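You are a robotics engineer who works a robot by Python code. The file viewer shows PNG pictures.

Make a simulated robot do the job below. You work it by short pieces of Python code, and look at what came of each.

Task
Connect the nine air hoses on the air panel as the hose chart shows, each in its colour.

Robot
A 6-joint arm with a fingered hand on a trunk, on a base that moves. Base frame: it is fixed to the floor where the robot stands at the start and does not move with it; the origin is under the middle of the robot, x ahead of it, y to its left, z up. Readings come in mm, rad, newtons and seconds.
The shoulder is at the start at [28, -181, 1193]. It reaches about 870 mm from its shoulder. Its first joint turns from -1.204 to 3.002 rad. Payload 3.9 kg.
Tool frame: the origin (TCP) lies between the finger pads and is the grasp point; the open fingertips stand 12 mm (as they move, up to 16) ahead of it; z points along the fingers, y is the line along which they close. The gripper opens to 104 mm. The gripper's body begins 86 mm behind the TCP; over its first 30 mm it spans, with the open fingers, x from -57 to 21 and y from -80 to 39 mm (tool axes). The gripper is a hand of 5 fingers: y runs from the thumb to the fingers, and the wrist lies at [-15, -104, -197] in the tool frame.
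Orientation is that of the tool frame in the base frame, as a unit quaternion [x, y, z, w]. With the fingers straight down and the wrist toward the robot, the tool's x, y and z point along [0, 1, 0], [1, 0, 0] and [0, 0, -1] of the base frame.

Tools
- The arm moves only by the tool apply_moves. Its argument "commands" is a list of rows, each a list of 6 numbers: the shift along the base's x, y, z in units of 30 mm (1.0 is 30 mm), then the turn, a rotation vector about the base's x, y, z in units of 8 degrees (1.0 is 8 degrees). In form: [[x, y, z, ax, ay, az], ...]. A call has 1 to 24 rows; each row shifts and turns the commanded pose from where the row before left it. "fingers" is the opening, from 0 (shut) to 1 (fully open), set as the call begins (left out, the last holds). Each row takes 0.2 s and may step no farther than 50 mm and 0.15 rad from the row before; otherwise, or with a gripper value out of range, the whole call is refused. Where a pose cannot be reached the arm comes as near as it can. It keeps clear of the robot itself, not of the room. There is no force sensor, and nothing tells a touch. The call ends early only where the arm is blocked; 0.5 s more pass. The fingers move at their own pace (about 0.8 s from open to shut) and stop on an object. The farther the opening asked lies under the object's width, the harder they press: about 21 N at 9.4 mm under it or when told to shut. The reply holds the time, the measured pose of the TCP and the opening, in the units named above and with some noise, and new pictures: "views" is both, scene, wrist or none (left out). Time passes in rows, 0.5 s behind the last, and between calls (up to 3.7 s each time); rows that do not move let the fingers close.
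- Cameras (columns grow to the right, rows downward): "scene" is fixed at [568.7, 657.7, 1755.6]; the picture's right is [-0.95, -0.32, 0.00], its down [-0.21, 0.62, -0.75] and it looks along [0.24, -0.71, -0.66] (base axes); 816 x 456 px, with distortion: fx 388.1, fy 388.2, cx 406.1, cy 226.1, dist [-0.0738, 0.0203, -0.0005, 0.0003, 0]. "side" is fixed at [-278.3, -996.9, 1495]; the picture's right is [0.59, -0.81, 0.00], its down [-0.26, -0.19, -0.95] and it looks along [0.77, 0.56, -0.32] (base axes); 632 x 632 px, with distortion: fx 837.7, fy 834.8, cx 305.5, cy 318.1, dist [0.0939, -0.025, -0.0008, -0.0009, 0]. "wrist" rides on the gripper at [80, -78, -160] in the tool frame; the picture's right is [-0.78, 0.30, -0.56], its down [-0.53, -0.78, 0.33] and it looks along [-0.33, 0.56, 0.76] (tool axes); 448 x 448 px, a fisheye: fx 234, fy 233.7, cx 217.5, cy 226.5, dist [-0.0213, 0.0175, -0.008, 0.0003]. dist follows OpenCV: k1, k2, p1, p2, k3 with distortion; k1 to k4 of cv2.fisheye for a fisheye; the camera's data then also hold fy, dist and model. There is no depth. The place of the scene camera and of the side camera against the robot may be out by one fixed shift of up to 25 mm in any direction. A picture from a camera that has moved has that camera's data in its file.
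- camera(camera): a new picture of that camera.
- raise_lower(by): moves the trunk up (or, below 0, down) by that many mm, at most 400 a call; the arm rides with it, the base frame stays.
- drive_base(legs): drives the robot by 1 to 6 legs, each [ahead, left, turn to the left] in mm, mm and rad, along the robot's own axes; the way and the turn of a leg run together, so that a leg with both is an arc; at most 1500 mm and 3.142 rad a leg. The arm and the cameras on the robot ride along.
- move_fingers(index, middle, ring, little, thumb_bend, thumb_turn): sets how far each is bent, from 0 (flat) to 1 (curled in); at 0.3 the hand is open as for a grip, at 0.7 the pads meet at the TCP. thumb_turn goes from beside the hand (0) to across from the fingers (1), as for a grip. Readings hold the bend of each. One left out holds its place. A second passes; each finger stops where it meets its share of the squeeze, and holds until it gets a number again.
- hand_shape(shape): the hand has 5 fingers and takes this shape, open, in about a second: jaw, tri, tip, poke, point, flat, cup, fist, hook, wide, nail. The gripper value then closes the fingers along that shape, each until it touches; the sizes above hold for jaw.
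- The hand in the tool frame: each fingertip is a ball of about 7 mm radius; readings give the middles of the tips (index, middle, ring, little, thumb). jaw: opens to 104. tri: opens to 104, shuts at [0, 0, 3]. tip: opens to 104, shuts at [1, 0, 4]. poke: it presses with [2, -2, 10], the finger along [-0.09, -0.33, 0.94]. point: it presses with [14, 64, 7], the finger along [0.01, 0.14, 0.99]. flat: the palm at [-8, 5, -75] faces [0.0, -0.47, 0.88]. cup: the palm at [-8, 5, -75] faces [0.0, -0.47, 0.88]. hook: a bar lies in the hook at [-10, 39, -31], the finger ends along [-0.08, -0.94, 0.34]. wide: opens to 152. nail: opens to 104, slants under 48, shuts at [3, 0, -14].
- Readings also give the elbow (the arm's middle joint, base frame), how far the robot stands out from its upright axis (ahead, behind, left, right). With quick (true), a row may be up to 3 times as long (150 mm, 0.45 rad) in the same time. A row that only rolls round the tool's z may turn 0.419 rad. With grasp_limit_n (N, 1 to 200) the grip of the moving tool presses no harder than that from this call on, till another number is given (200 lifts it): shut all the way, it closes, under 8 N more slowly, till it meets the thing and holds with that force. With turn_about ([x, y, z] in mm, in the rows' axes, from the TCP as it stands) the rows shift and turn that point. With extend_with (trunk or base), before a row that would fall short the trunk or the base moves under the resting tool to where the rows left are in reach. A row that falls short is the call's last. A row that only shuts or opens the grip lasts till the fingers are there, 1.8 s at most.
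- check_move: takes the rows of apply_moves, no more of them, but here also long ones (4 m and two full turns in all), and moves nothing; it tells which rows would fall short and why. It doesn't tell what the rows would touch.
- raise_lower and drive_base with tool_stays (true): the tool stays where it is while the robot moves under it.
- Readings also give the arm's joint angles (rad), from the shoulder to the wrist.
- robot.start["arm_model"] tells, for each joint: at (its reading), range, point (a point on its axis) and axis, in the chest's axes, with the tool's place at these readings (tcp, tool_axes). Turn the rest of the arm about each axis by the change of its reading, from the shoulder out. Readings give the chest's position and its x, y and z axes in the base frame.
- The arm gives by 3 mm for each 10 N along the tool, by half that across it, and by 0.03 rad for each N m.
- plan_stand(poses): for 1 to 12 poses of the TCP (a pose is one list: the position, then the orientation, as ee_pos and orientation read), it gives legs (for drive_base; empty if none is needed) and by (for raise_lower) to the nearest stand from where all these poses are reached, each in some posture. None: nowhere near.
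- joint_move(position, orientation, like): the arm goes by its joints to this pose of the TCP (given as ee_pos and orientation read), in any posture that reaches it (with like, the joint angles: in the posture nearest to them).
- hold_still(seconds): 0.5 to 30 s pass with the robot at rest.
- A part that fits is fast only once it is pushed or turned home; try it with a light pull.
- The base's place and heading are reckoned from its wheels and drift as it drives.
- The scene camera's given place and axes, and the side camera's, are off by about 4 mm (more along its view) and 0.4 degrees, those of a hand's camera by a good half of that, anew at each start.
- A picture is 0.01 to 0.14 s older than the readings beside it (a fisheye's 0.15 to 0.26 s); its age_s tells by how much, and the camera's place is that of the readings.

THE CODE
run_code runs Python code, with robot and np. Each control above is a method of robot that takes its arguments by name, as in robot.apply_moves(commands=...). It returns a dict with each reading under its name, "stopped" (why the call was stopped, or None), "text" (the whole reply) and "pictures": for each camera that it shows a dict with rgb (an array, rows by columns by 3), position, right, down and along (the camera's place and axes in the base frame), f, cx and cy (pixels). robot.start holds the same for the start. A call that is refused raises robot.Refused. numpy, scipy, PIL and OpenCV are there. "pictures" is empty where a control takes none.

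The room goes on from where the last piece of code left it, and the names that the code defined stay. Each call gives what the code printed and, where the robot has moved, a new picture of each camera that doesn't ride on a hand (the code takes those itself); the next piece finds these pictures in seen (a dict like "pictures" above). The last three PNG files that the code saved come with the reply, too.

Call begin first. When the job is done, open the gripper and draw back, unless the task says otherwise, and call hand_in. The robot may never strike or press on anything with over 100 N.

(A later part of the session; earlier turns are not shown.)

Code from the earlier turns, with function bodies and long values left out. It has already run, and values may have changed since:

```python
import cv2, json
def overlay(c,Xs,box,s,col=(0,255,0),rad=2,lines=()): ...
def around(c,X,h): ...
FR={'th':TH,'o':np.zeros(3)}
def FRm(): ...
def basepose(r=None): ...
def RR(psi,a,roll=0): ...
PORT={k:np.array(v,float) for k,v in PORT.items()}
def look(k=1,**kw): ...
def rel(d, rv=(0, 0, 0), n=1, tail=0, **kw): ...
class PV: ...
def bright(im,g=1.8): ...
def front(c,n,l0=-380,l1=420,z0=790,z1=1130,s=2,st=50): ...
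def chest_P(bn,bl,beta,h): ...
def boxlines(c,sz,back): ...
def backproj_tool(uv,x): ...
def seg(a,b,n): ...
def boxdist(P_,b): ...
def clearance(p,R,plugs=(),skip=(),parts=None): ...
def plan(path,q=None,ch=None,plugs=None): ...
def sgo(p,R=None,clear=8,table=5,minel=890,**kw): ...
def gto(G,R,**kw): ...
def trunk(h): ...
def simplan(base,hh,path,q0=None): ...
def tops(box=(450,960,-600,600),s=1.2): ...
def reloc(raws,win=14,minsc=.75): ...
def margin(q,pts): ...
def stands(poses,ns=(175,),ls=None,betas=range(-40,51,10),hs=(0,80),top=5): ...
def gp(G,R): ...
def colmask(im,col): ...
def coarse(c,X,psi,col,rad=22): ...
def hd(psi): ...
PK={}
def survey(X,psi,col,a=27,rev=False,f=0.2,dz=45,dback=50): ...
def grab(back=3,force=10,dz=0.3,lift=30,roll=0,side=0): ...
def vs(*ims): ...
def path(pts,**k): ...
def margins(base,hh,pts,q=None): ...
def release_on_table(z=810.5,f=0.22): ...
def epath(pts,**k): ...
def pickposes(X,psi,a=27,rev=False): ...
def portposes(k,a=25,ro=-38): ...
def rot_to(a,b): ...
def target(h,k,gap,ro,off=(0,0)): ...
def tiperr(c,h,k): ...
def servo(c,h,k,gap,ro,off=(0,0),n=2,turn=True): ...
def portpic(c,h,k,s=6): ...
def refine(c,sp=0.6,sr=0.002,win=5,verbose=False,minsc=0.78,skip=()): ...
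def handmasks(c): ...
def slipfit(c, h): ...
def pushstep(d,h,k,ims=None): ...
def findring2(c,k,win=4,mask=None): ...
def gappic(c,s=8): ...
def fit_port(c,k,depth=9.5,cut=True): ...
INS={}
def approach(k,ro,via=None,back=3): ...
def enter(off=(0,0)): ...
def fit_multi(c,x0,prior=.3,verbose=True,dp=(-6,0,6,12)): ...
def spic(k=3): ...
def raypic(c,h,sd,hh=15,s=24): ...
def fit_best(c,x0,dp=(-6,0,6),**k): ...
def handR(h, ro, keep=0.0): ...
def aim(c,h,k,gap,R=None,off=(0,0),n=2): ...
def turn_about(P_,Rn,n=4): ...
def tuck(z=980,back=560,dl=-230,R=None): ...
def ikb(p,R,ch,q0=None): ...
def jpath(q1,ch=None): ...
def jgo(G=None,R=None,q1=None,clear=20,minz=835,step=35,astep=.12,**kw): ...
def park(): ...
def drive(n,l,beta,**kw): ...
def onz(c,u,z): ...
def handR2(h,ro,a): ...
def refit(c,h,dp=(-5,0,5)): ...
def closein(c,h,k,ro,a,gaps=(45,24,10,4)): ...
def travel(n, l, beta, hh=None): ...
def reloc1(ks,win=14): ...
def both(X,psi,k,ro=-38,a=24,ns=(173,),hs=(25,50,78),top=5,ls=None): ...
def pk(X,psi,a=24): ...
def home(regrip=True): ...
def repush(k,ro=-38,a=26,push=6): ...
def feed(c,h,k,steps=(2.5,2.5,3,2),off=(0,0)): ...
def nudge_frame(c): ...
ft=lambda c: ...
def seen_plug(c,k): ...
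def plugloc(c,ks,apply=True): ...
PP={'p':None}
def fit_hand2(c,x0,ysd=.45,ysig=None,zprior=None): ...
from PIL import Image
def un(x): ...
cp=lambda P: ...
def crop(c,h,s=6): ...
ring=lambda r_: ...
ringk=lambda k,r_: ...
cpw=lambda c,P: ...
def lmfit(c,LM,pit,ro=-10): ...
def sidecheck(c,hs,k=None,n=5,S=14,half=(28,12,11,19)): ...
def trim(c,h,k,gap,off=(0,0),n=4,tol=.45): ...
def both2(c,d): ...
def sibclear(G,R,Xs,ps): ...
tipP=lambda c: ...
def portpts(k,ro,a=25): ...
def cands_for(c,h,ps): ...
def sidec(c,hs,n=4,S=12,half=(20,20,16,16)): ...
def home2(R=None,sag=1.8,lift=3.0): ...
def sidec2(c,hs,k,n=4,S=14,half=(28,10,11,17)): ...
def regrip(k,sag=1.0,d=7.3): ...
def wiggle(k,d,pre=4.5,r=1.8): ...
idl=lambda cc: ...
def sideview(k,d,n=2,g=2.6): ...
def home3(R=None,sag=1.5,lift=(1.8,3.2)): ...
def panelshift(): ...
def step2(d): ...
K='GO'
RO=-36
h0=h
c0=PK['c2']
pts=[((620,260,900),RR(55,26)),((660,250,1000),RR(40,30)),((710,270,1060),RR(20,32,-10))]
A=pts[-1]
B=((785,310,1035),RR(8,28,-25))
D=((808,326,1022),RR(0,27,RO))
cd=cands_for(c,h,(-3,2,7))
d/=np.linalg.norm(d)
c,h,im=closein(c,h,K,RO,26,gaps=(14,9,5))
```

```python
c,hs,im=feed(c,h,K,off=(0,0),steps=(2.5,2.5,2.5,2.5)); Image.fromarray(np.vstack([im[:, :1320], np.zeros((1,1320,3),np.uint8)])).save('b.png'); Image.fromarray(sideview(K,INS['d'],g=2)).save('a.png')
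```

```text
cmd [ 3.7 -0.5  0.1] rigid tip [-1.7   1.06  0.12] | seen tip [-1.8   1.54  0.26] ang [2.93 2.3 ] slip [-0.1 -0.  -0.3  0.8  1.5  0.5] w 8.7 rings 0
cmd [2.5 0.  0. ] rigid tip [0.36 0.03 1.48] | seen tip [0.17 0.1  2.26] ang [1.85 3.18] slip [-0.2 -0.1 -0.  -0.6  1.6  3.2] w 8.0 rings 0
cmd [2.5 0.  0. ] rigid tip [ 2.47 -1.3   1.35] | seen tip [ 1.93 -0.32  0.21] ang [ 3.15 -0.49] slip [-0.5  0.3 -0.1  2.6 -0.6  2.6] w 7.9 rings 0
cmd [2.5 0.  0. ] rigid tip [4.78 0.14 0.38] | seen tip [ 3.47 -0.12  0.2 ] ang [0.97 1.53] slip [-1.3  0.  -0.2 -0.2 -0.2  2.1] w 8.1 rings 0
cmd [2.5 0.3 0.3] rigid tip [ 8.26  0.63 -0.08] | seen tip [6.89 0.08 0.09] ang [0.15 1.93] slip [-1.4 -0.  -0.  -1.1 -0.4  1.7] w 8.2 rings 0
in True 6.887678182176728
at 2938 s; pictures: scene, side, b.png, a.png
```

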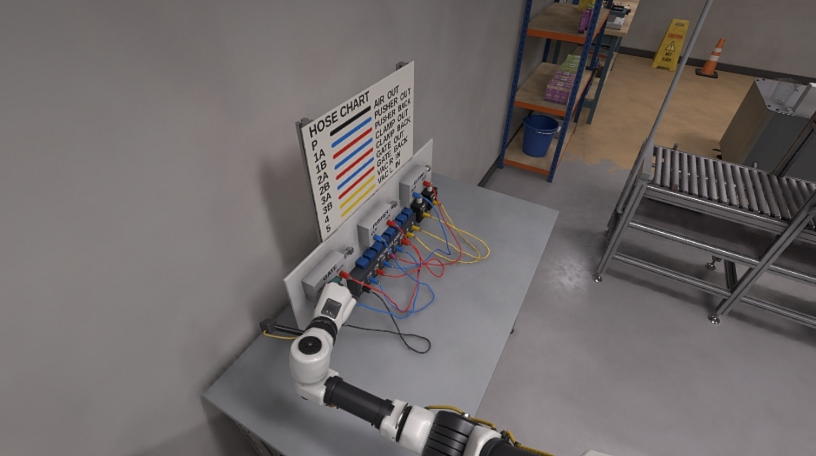

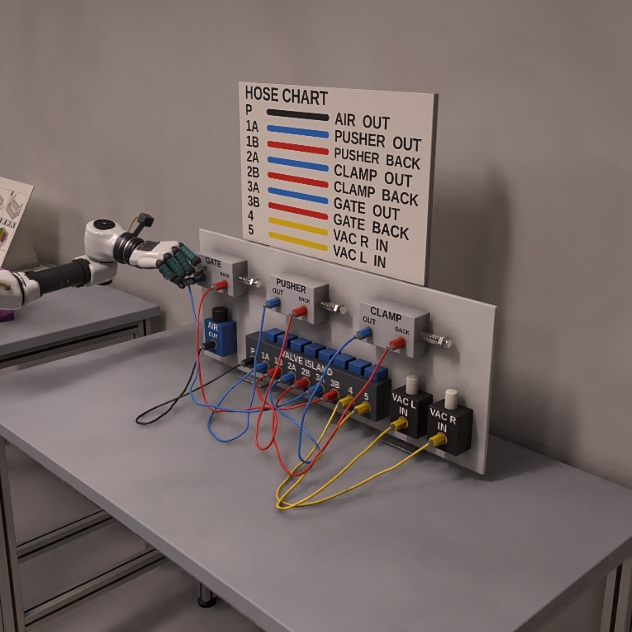

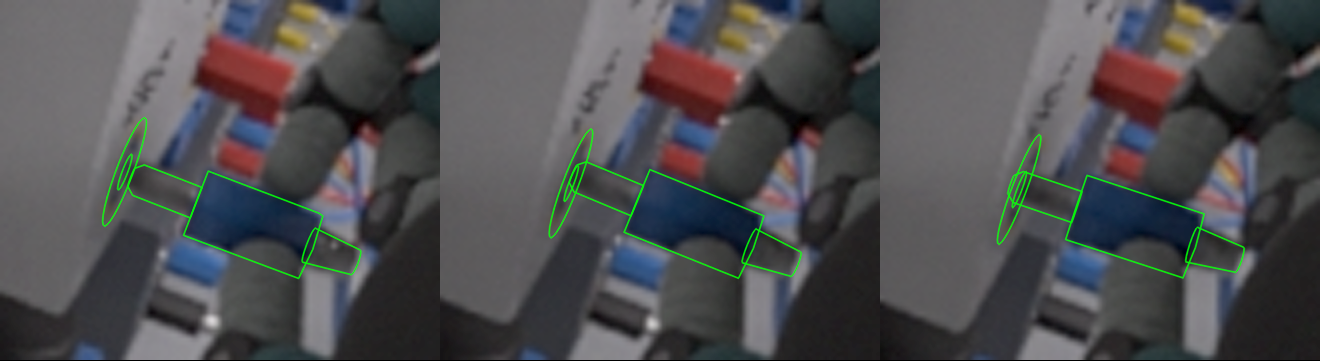

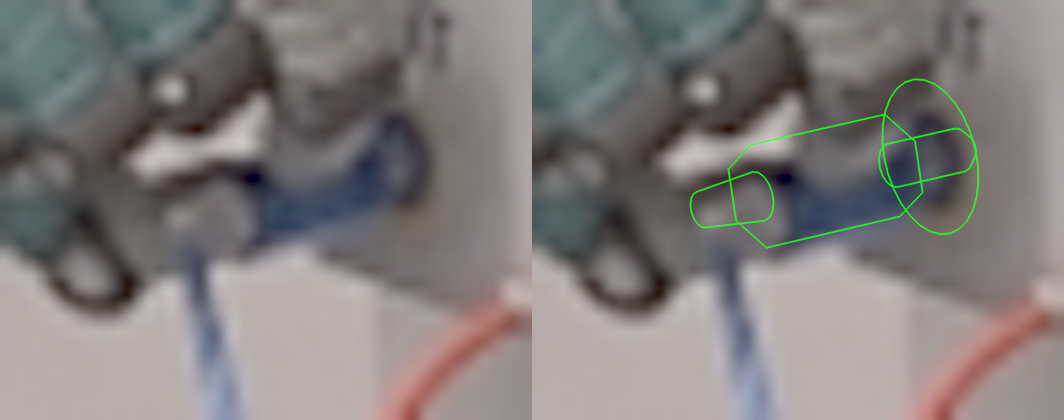

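```python
c,hs=pushstep([1.8,.6,.8],h,K); INS['d']=tiperr(c,hs,K)[0][0]; assert INS['d']>6.3
im=home3(RR(0,30,RO),sag=1.5,lift=(1.8,3.0))
```

```text
cmd [1.8 0.6 0.8] rigid tip [8.42 0.75 0.35] | seen tip [7.05 0.41 0.36] ang [0.62 1.54] slip [-1.4 -0.  -0.  -0.5 -0.4  1.5] w 8.2 rings 0
 regrip depth 6.4 [-0.1  0.3 -1.   1.5] err [ 0.  -0.5 -0.9] rings 1
 regrip depth 6.4 [-0.3  0.2 -1.1  1.9] err [-0.4  1.1 -1.1] rings 1
 regrip depth 6.3 [ 0.1  0.  -0.9  2.9] err [0.4 0.4 1.1] rings 0
 regrip depth 6.4 [-0.3  0.1 -1.2  2.6] err [ 0.2 -0.6  0.5] rings 0
 lifted [ 6.7  0.1 -0.1 -0.9 -0.3 10. ] [-25.5   2.9   0.5]
 pushed [ 7.9  0.   0.1  0.1 -0.9 70.1] [-24.2   2.3   0.9] lag 2.5
not sliding
at 2951 s; pictures: scene, side, b.png
```

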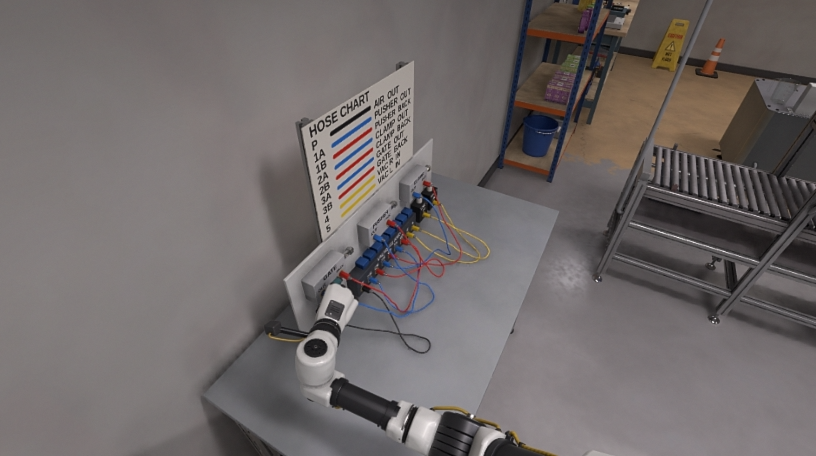

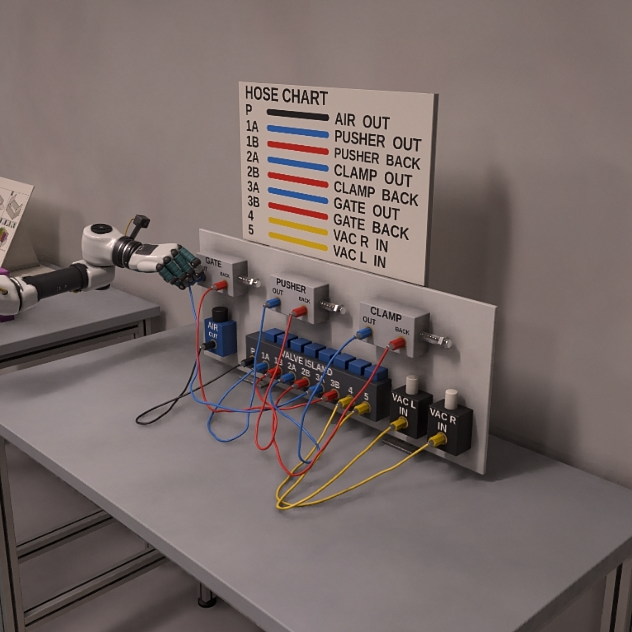

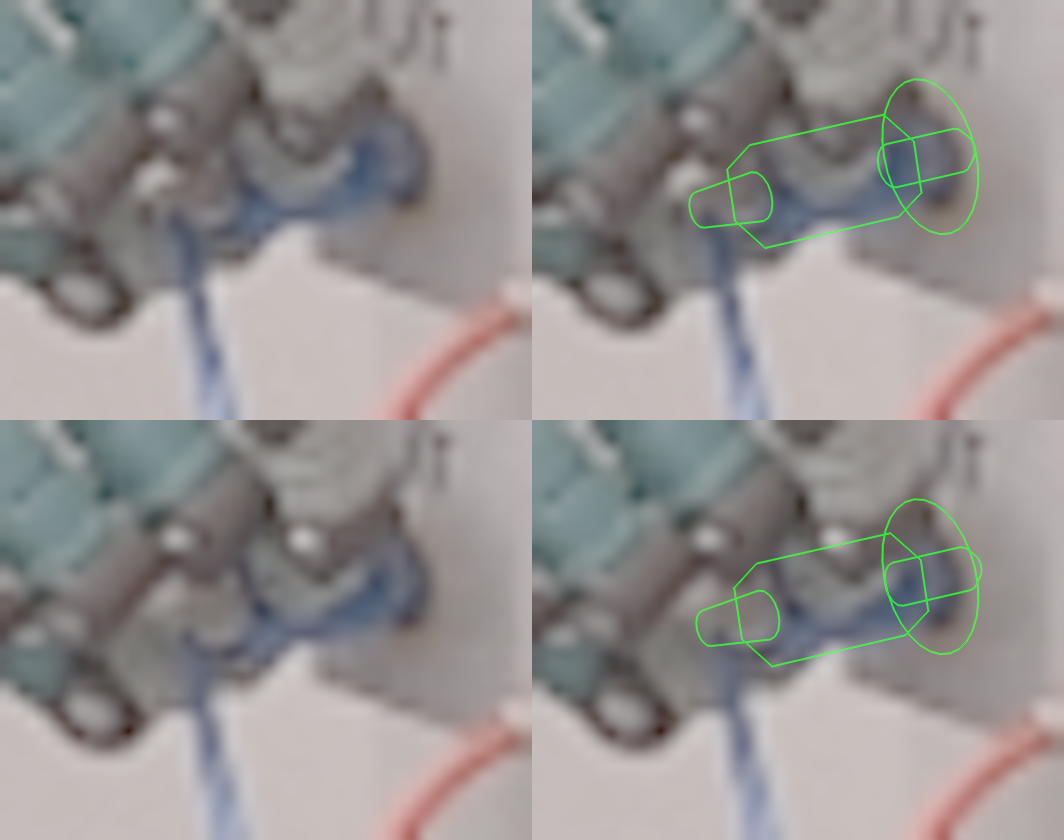

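```python
rel([-1,-.8,-.2],n=1); INS.update(k=K,d=7.9); INS['in']=True
im=home(regrip=False); Image.fromarray(im).save('a.png'); FR['o'][2]=0
```

```text
depth 8.5 grip [-6.1  2.8  0.7] lag 1.5 w 8.5
 depth 9.8 grip [-5.6  1.3 -0.3] lag 2.7 w 8.9
 depth 8.8 grip [-5.2  1.3 -0.2] lag 6.3 w 9.0
 depth 13.9 grip [-5.4  1.7 -0. ] lag 4.4 w 8.9
 depth 13.3 grip [-3.4  1.   0.7] lag 5.4 w 9.2
 after light pull 13.4
GO FINAL [13.32  0.19 -0.14 -1.31  2.07] 4.4 rings 0
at 2968 s; pictures: scene, side, a.png
```

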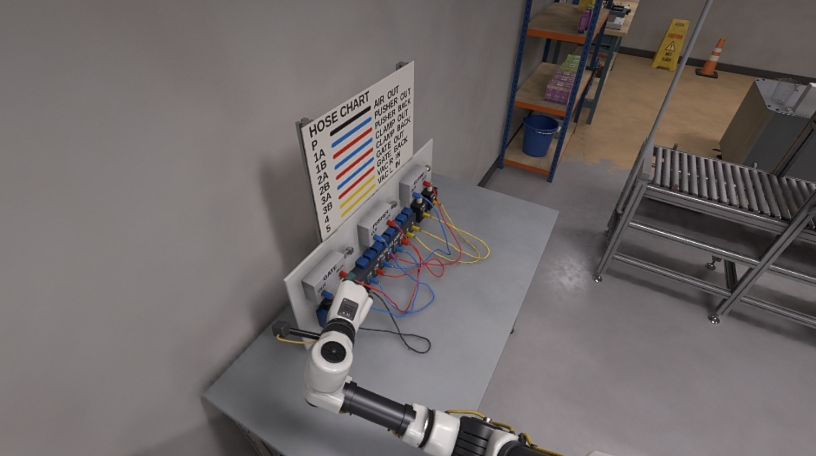

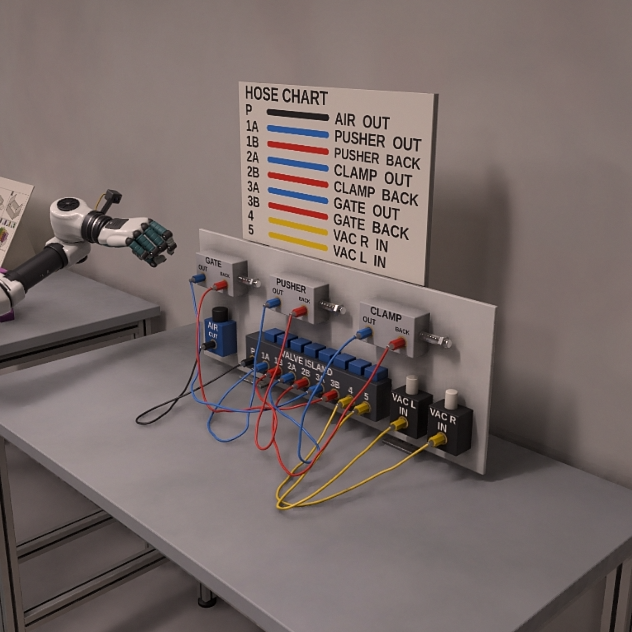

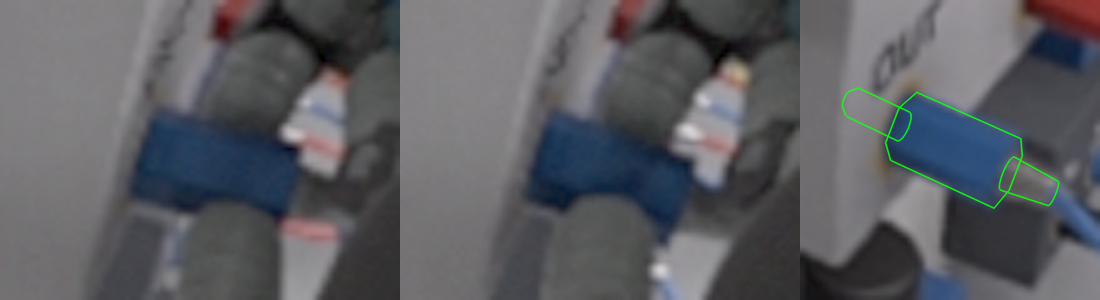

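```python
RES={}; CR={}
def inspect_(ks,loc):
    c=look(3)
    try: plugloc(c,loc,apply=True); c=look(3)
    except Exception as e: print('loc',e)
    for k in ks:
        x,rms,(Xp,Rp,_)=fit_port(c,k,13.5); RES[k]=round(x[0],1); dist=np.linalg.norm(Xp-c['position']); print(k,x[0].round(1),round(rms,1),round(dist),end=' | ')
        w=int(round(5200/dist)); CR[k]=cv2.putText(cv2.resize(bright(overlay(c,[],around(c,Xp+[4,0,0],w),8),1.4),(260,260)),k,(4,22),0,.8,(0,255,0),2)
    print(); return c
gto((830,265,1068),RR(0,28,-15),fingers=0.2)
c=inspect_(['GO','GB','AIR'],['GO','GB','AIR','P']); Image.fromarray(c['rgb']).resize((896,896)).save('a.png')
drive(166,545,18.5)
c=inspect_(['P','1A','1B','2A','PO','PB'],['P','1A','1B','2A','PO','PB']); Image.fromarray(c['rgb']).resize((896,896)).save('b.png')
```

```text
GO [-0.1  1.2 46.7] 8.2  GB [-0.4 -0.2  2. ] 5.9
 plugloc extra [ 0.95 -1.5  -2.14] total [ 0.95 -1.5  -2.14] maxres 2.4
GO 13.4 7.2 205 | GB 14.3 3.7 235 | AIR 14.2 5.1 345 | 
base [170.7 543.8  18. ]
  P [-1.5 -0.3 25. ] 7.0  1A [-1.9 -0.  -2.2] 4.1  1B [-2.1  0.  -0.7] 4.1  2A [-2.5 -0.  50.6] 4.5  PO [-1.9  0.7 38.3] 7.6
 plugloc extra [-1.67 -0.94  0.87] total [-1.67 -0.94  0.87] maxres 1.6
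P 13.5 4.6 337 | 1A 13.8 3.5 343 | 1B 14.2 3.3 352 | 2A 14.7 2.8 365 | PO 14.1 8.2 226 | PB 14.4 10.1 266 |
at 2978 s; pictures: scene, side, a.png, b.png
```

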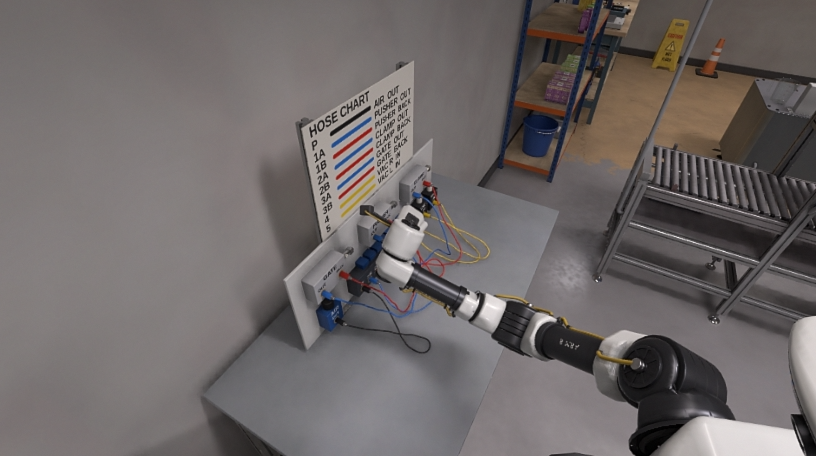

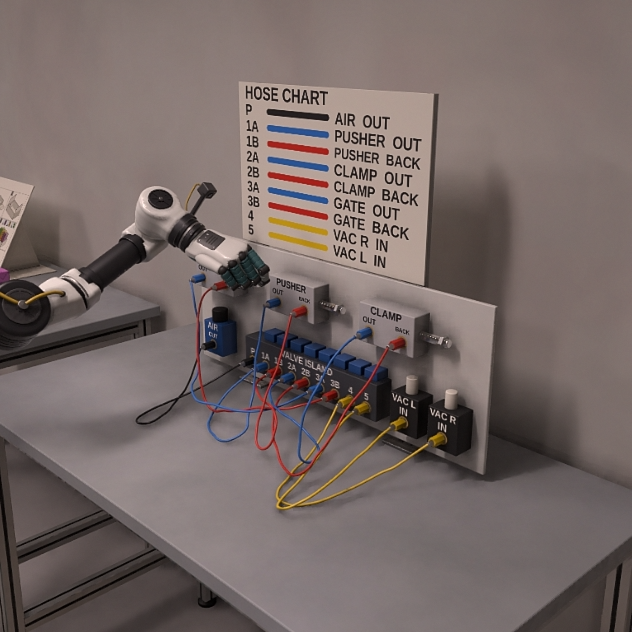

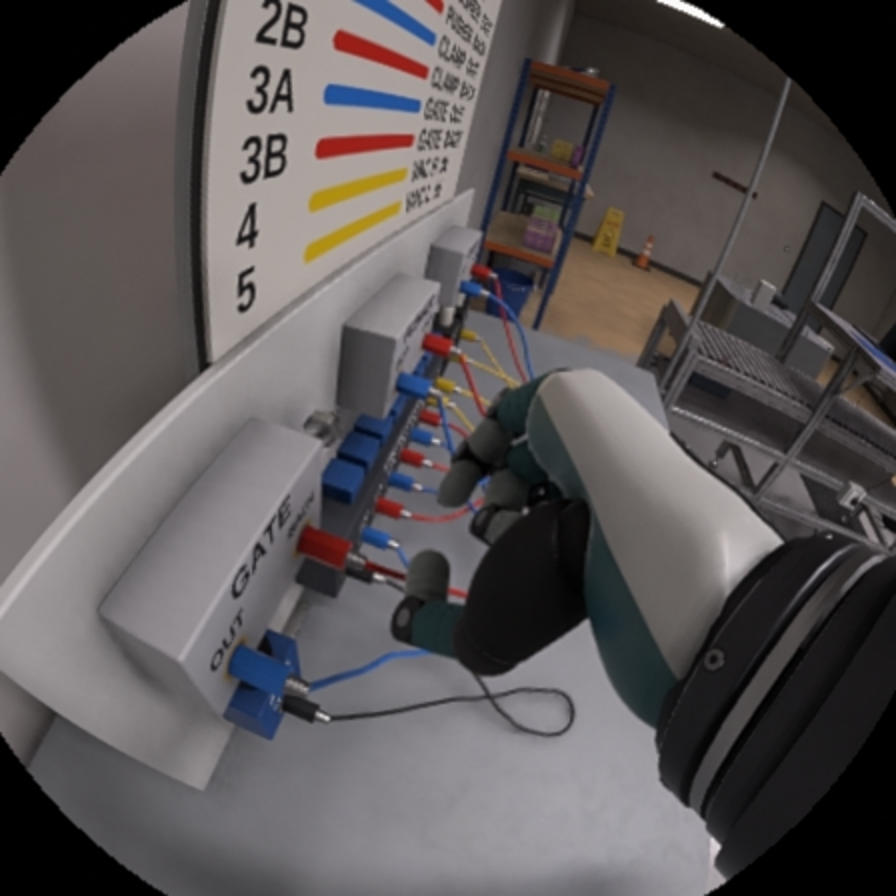

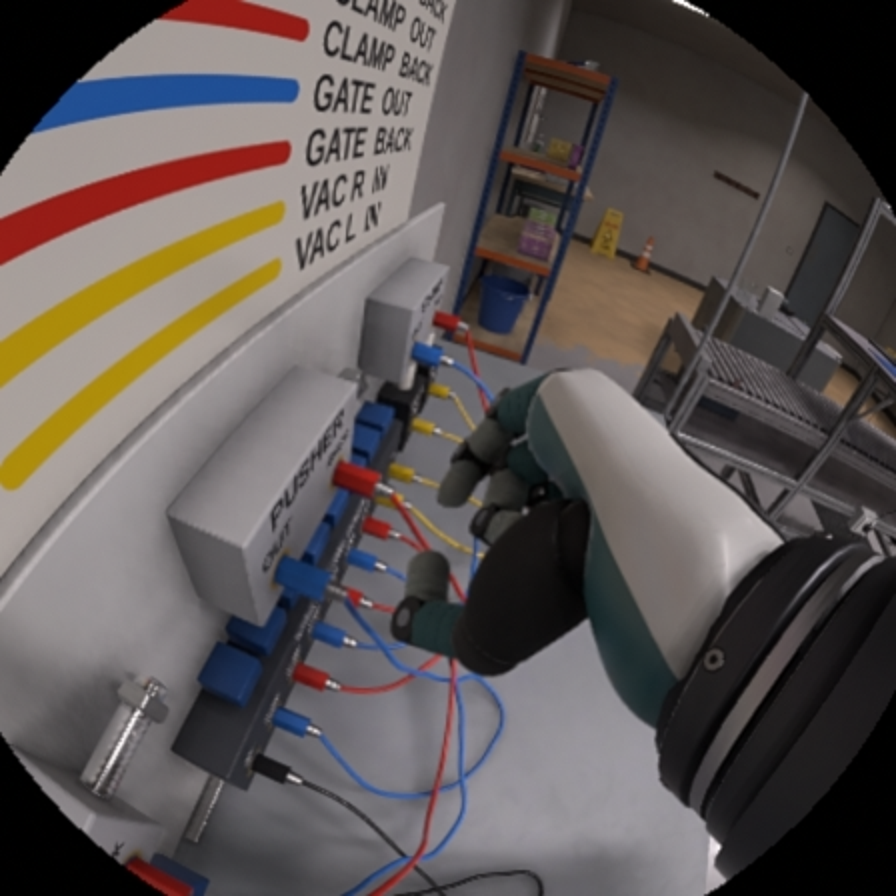

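```python
r=robot.hold_still(seconds=0.5)
print(r['text'])
```

```text
time_s: 2978.3
ee_pos: [880.1, 0.3, 1055.6]
orientation: [0.962, -0.013, 0.236, 0.139]
width: 21.4
shape: nail
bend: [0.72, 0.93, 0.95, 0.96, 0.5, 1.0]
fingertips: [[2.3, 18.1, -13.1], [-8.9, -3.8, -47.2], [-25.3, -6.7, -54.0], [-36.4, -8.3, -62.4], [3.3, -18.4, -14.8]]
joint angles: [0.524, 0.672, 0.0, 1.386, -0.353, -1.545, 1.7]
elbow: [507.7, 183.2, 1062.6]
trunk travel left (down, up): [-376.0, 81.0]
robot x, y, heading: [259.6, 523.4, 0.221]
stands out: [509.0, 326.0, 284.0, 692.0]
chest position: [236.7, 512.4, 1271.8]
chest axes: [[0.9744, 0.2241, -0.0196], [-0.2241, 0.9746, 0.0038], [0.02, 0.0007, 0.9998]]
at 2978 s; pictures: scene, side
```

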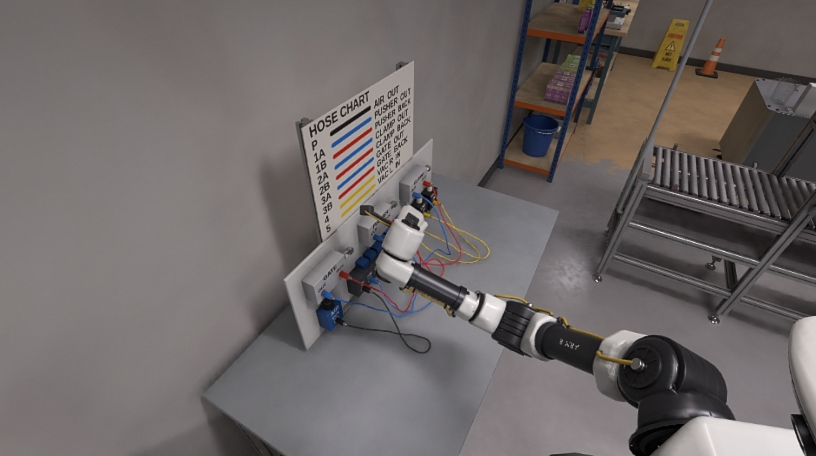

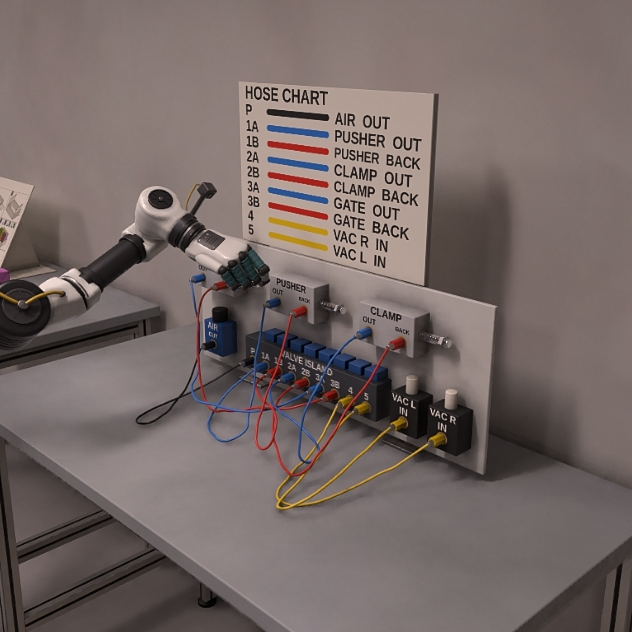

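```python
print(basepose())
r=drive(166,390,18.5); print(r['stopped'], basepose())
c=inspect_(['2B','3A','3B','4','5'],['2A','2B','3A','3B','4','5'])
from PIL import Image
Image.fromarray(np.hstack([CR[k] for k in ['2B','3A','3B','4','5']])).save('insp.png')
Image.fromarray(cv2.resize(bright(c['rgb'],1.4),(896,896),interpolation=cv2.INTER_CUBIC)).save('w.png')
```

```text
(np.float64(169.03671159182386), np.float64(542.9645570854113), np.float64(17.96416897283006))
base [166.  387.2  18.5]
None (np.float64(166.01496629092267), np.float64(387.2190304872569), np.float64(18.4798309884478))
  2A [ 0.5 -3.3 61.6] 4.2  3A [-3.6 -2.  -3. ] 4.5
 plugloc extra [-3.81 -0.31  0.79] total [-3.81 -0.31  0.79] maxres 1.3
2B 13.6 4.8 338 | 3A 14.2 2.7 343 | 3B 14.1 3.4 352 | 4 15.2 4.0 366 | 5 15.1 4.3 382 |
at 2984 s; pictures: scene, side, insp.png, w.png
```

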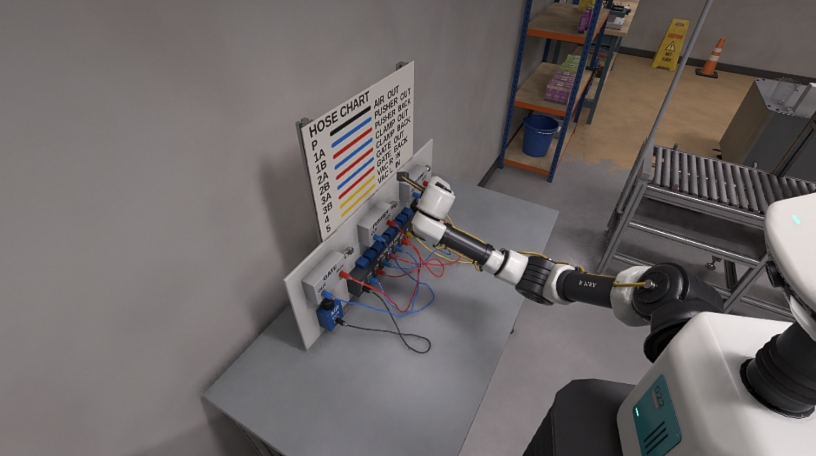

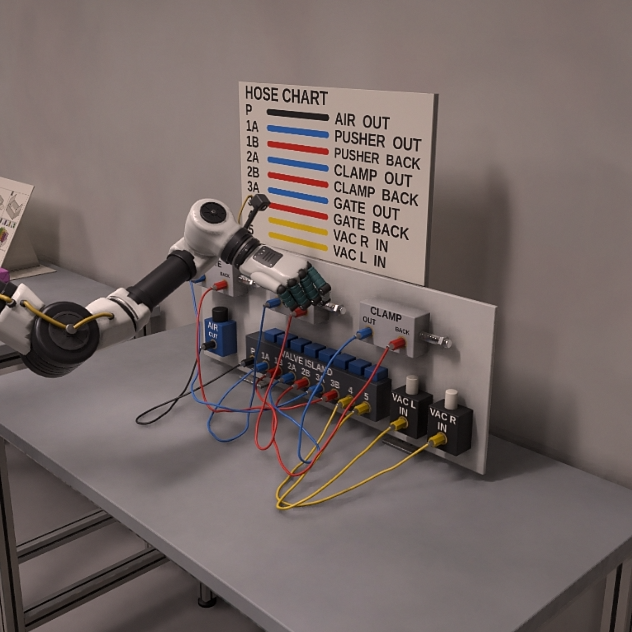

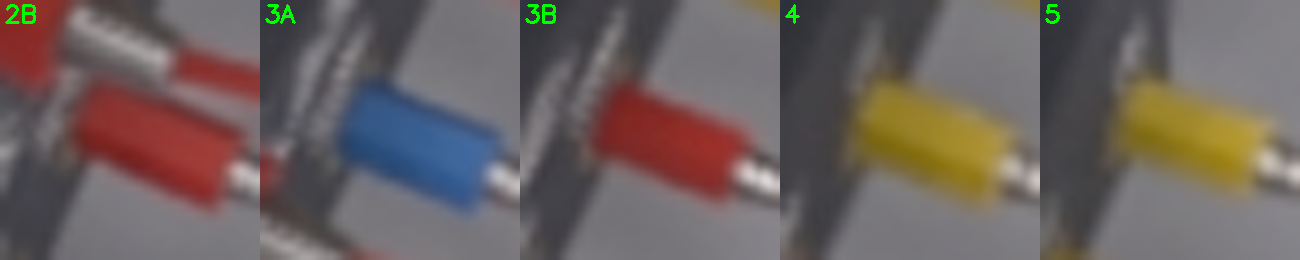

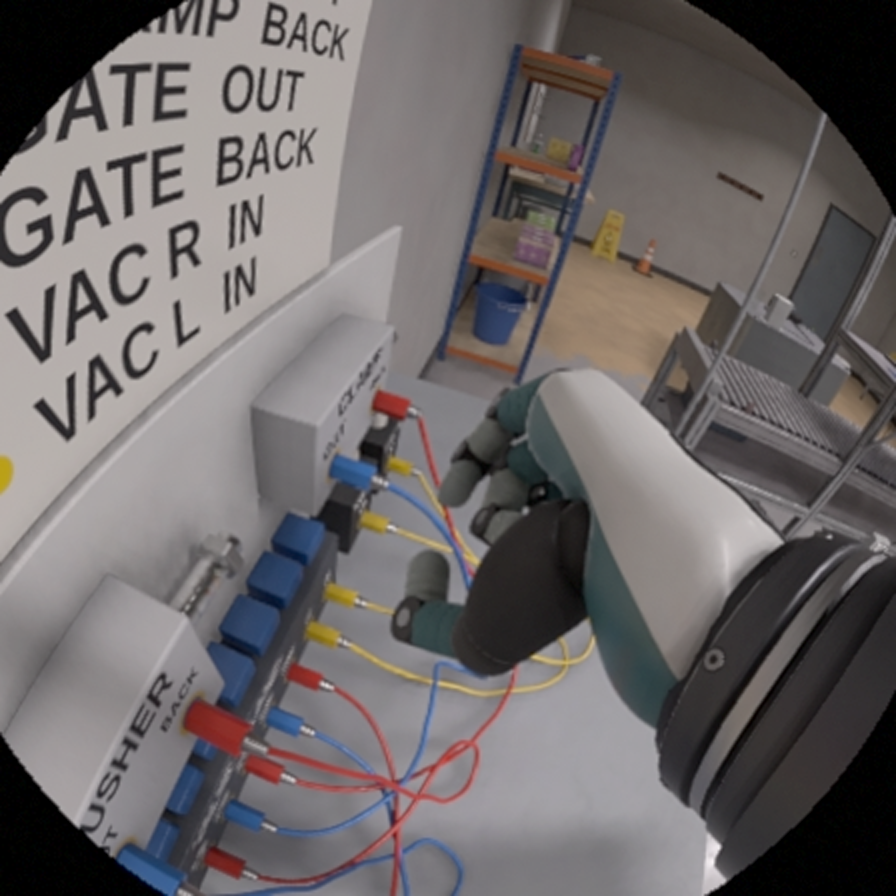

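```python
r=drive(166,250,18.5); print(r['stopped'], basepose())
c=inspect_(['CO','CB','VL','VR'],['CO','CB','VL','VR','4','5'])
Image.fromarray(np.hstack([CR[k] for k in ['CO','CB','VL','VR']])).save('insp.png')
Image.fromarray(cv2.resize(bright(c['rgb'],1.4),(896,896),interpolation=cv2.INTER_CUBIC)).save('w.png')
```

```text
base [166.3 251.9  18.4]
None (np.float64(166.3014996688405), np.float64(251.91375029412345), np.float64(18.365239429421635))
  CO [-3.5  1.1 59. ] 6.2  VL [-3.6  1.6 38.2] 5.9  4 [-3.4 -1.3  1.4] 3.6  5 [-3.6  0.1 57.9] 4.7
 plugloc extra [-2.03 -3.    1.47] total [-2.03 -3.    1.47] maxres 1.6
CO 13.4 4.5 206 | CB 14.6 7.4 232 | VL 14.4 3.6 360 | VR 16.0 8.8 395 |
at 2989 s; pictures: scene, side, insp.png, w.png
```

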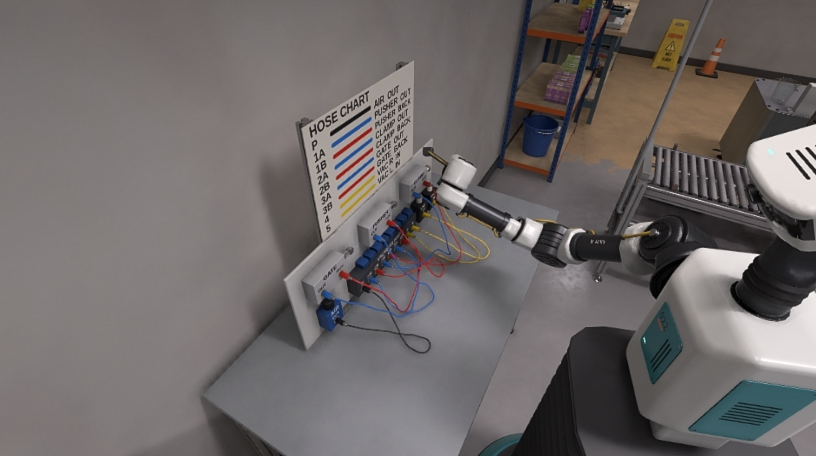

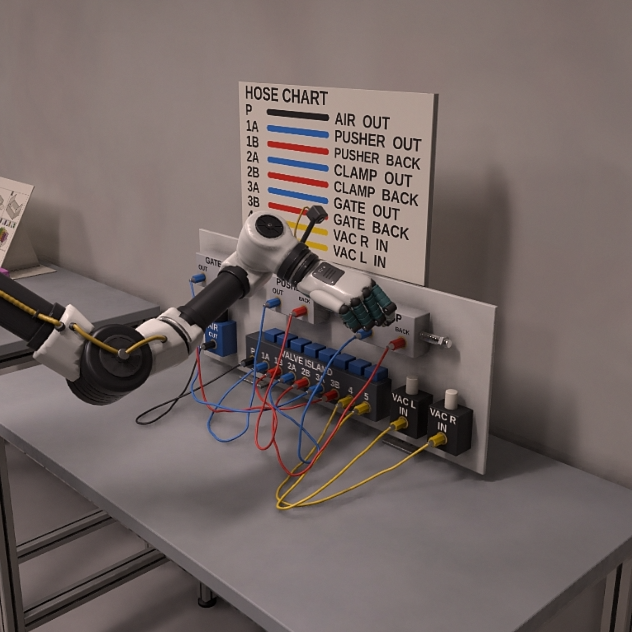

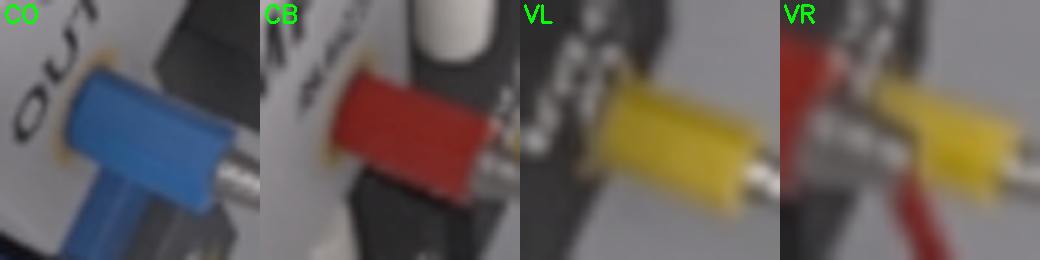

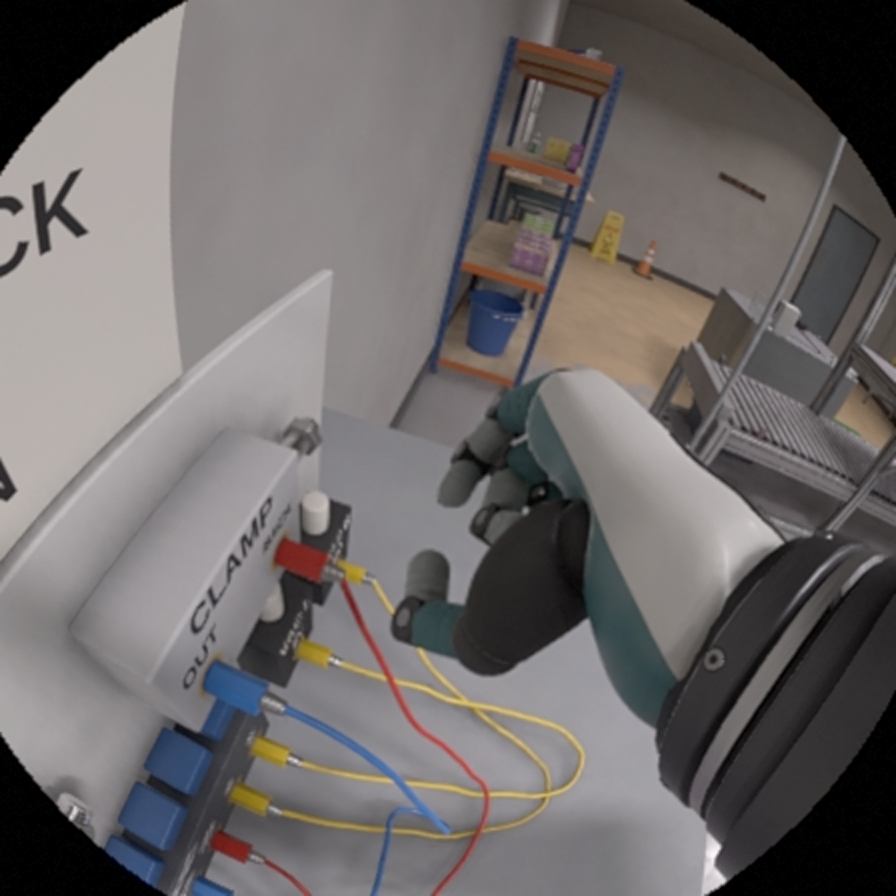

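```python
r=drive(166,165,18.5); print(r['stopped'], basepose())
c=inspect_(['VL','VR'],['CO','CB','VL','VR','5'])
Image.fromarray(np.hstack([CR[k] for k in ['VL','VR']])).save('insp.png')
Image.fromarray(cv2.resize(bright(c['rgb'],1.4),(896,896),interpolation=cv2.INTER_CUBIC)).save('w.png')
```

```text
base [166.3 163.5  18.2]
None (np.float64(166.26480594653518), np.float64(163.53757418184512), np.float64(18.19335209088239))
  CB [-0.1 -0.5  4.6] 6.4  VR [-1.  -1.2 -1.5] 6.4
 plugloc extra [-0.79  0.35  0.52] total [-0.79  0.35  0.52] maxres 1.8
VL 13.1 14.6 341 | VR 14.4 5.0 360 |
at 2994 s; pictures: scene, side, insp.png, w.png
```

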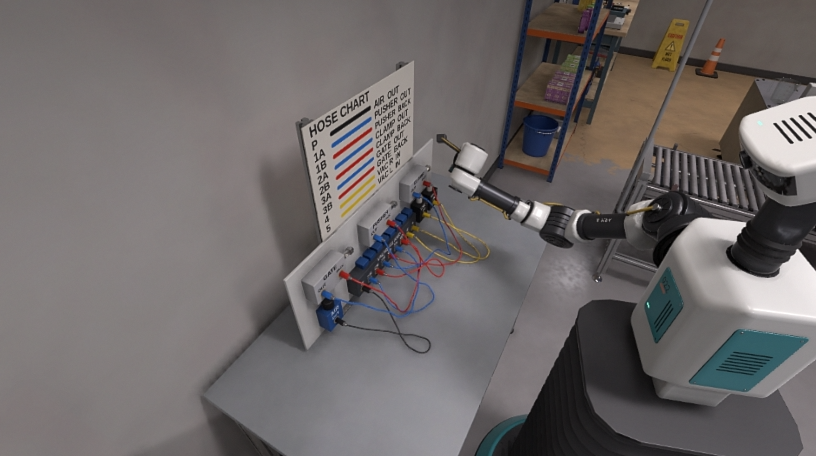

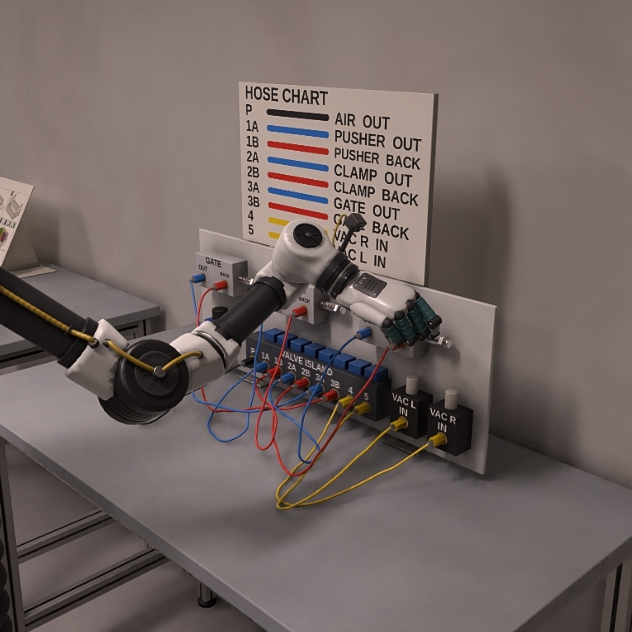

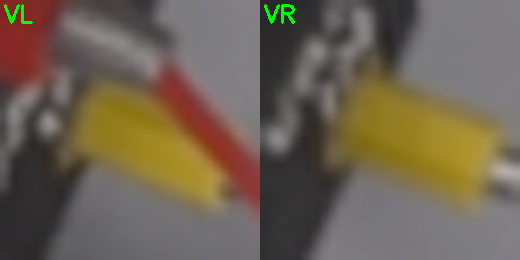

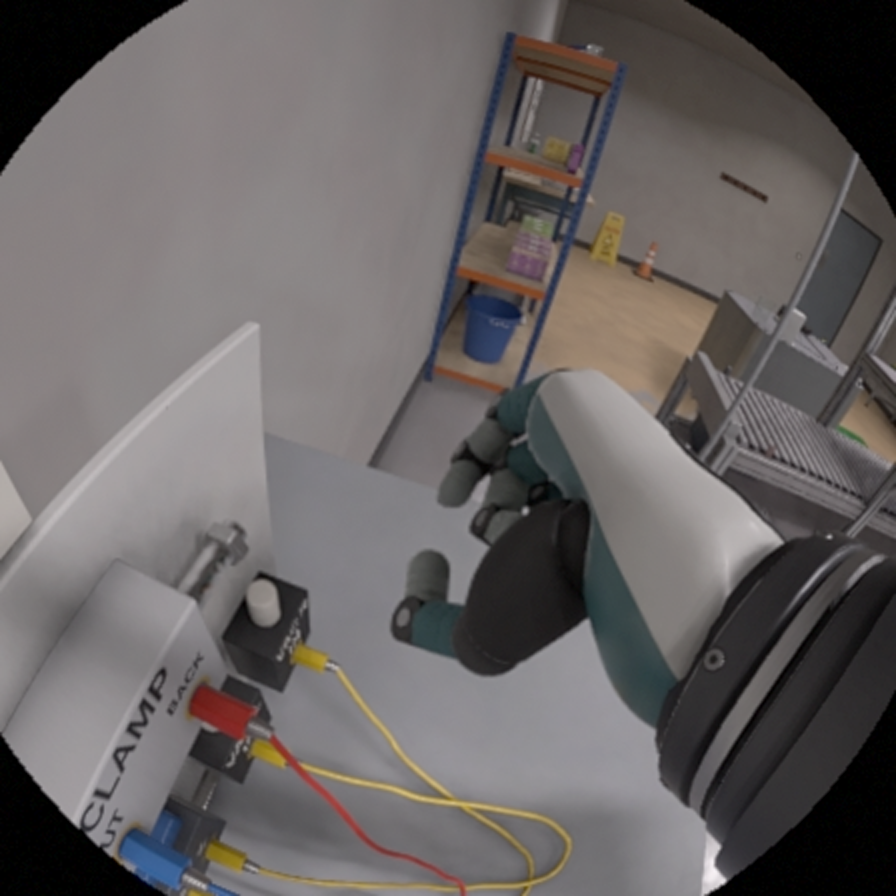

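```python
r=drive(100,500,18.5); print(r['stopped'], basepose())
c=look(3)
Image.fromarray(cv2.resize(bright(c['rgb'],1.4),(1120,1120),interpolation=cv2.INTER_CUBIC)).save('w.png')
ims=[robot.camera(camera='scene')['pictures']['scene']['rgb'].astype(np.float32) for _ in range(4)]
im=np.mean(ims,0).astype(np.uint8)
Image.fromarray(cv2.resize(bright(im[170:370,300:510],1.3),None,fx=5,fy=5,interpolation=cv2.INTER_CUBIC)).save('sc.png')
ims=[robot.camera(camera='side')['pictures']['side']['rgb'].astype(np.float32) for _ in range(4)]
im=np.mean(ims,0).astype(np.uint8)
Image.fromarray(cv2.resize(bright(im[250:520,125:480],1.4),None,fx=4,fy=4,interpolation=cv2.INTER_CUBIC)).save('sd.png')
```

```text
base [101.7 500.9  17.4]
None (np.float64(101.6602422394557), np.float64(500.9278069646145), np.float64(17.448506957212317))
at 2998 s; pictures: scene, side, w.png, sc.png, sd.png
```

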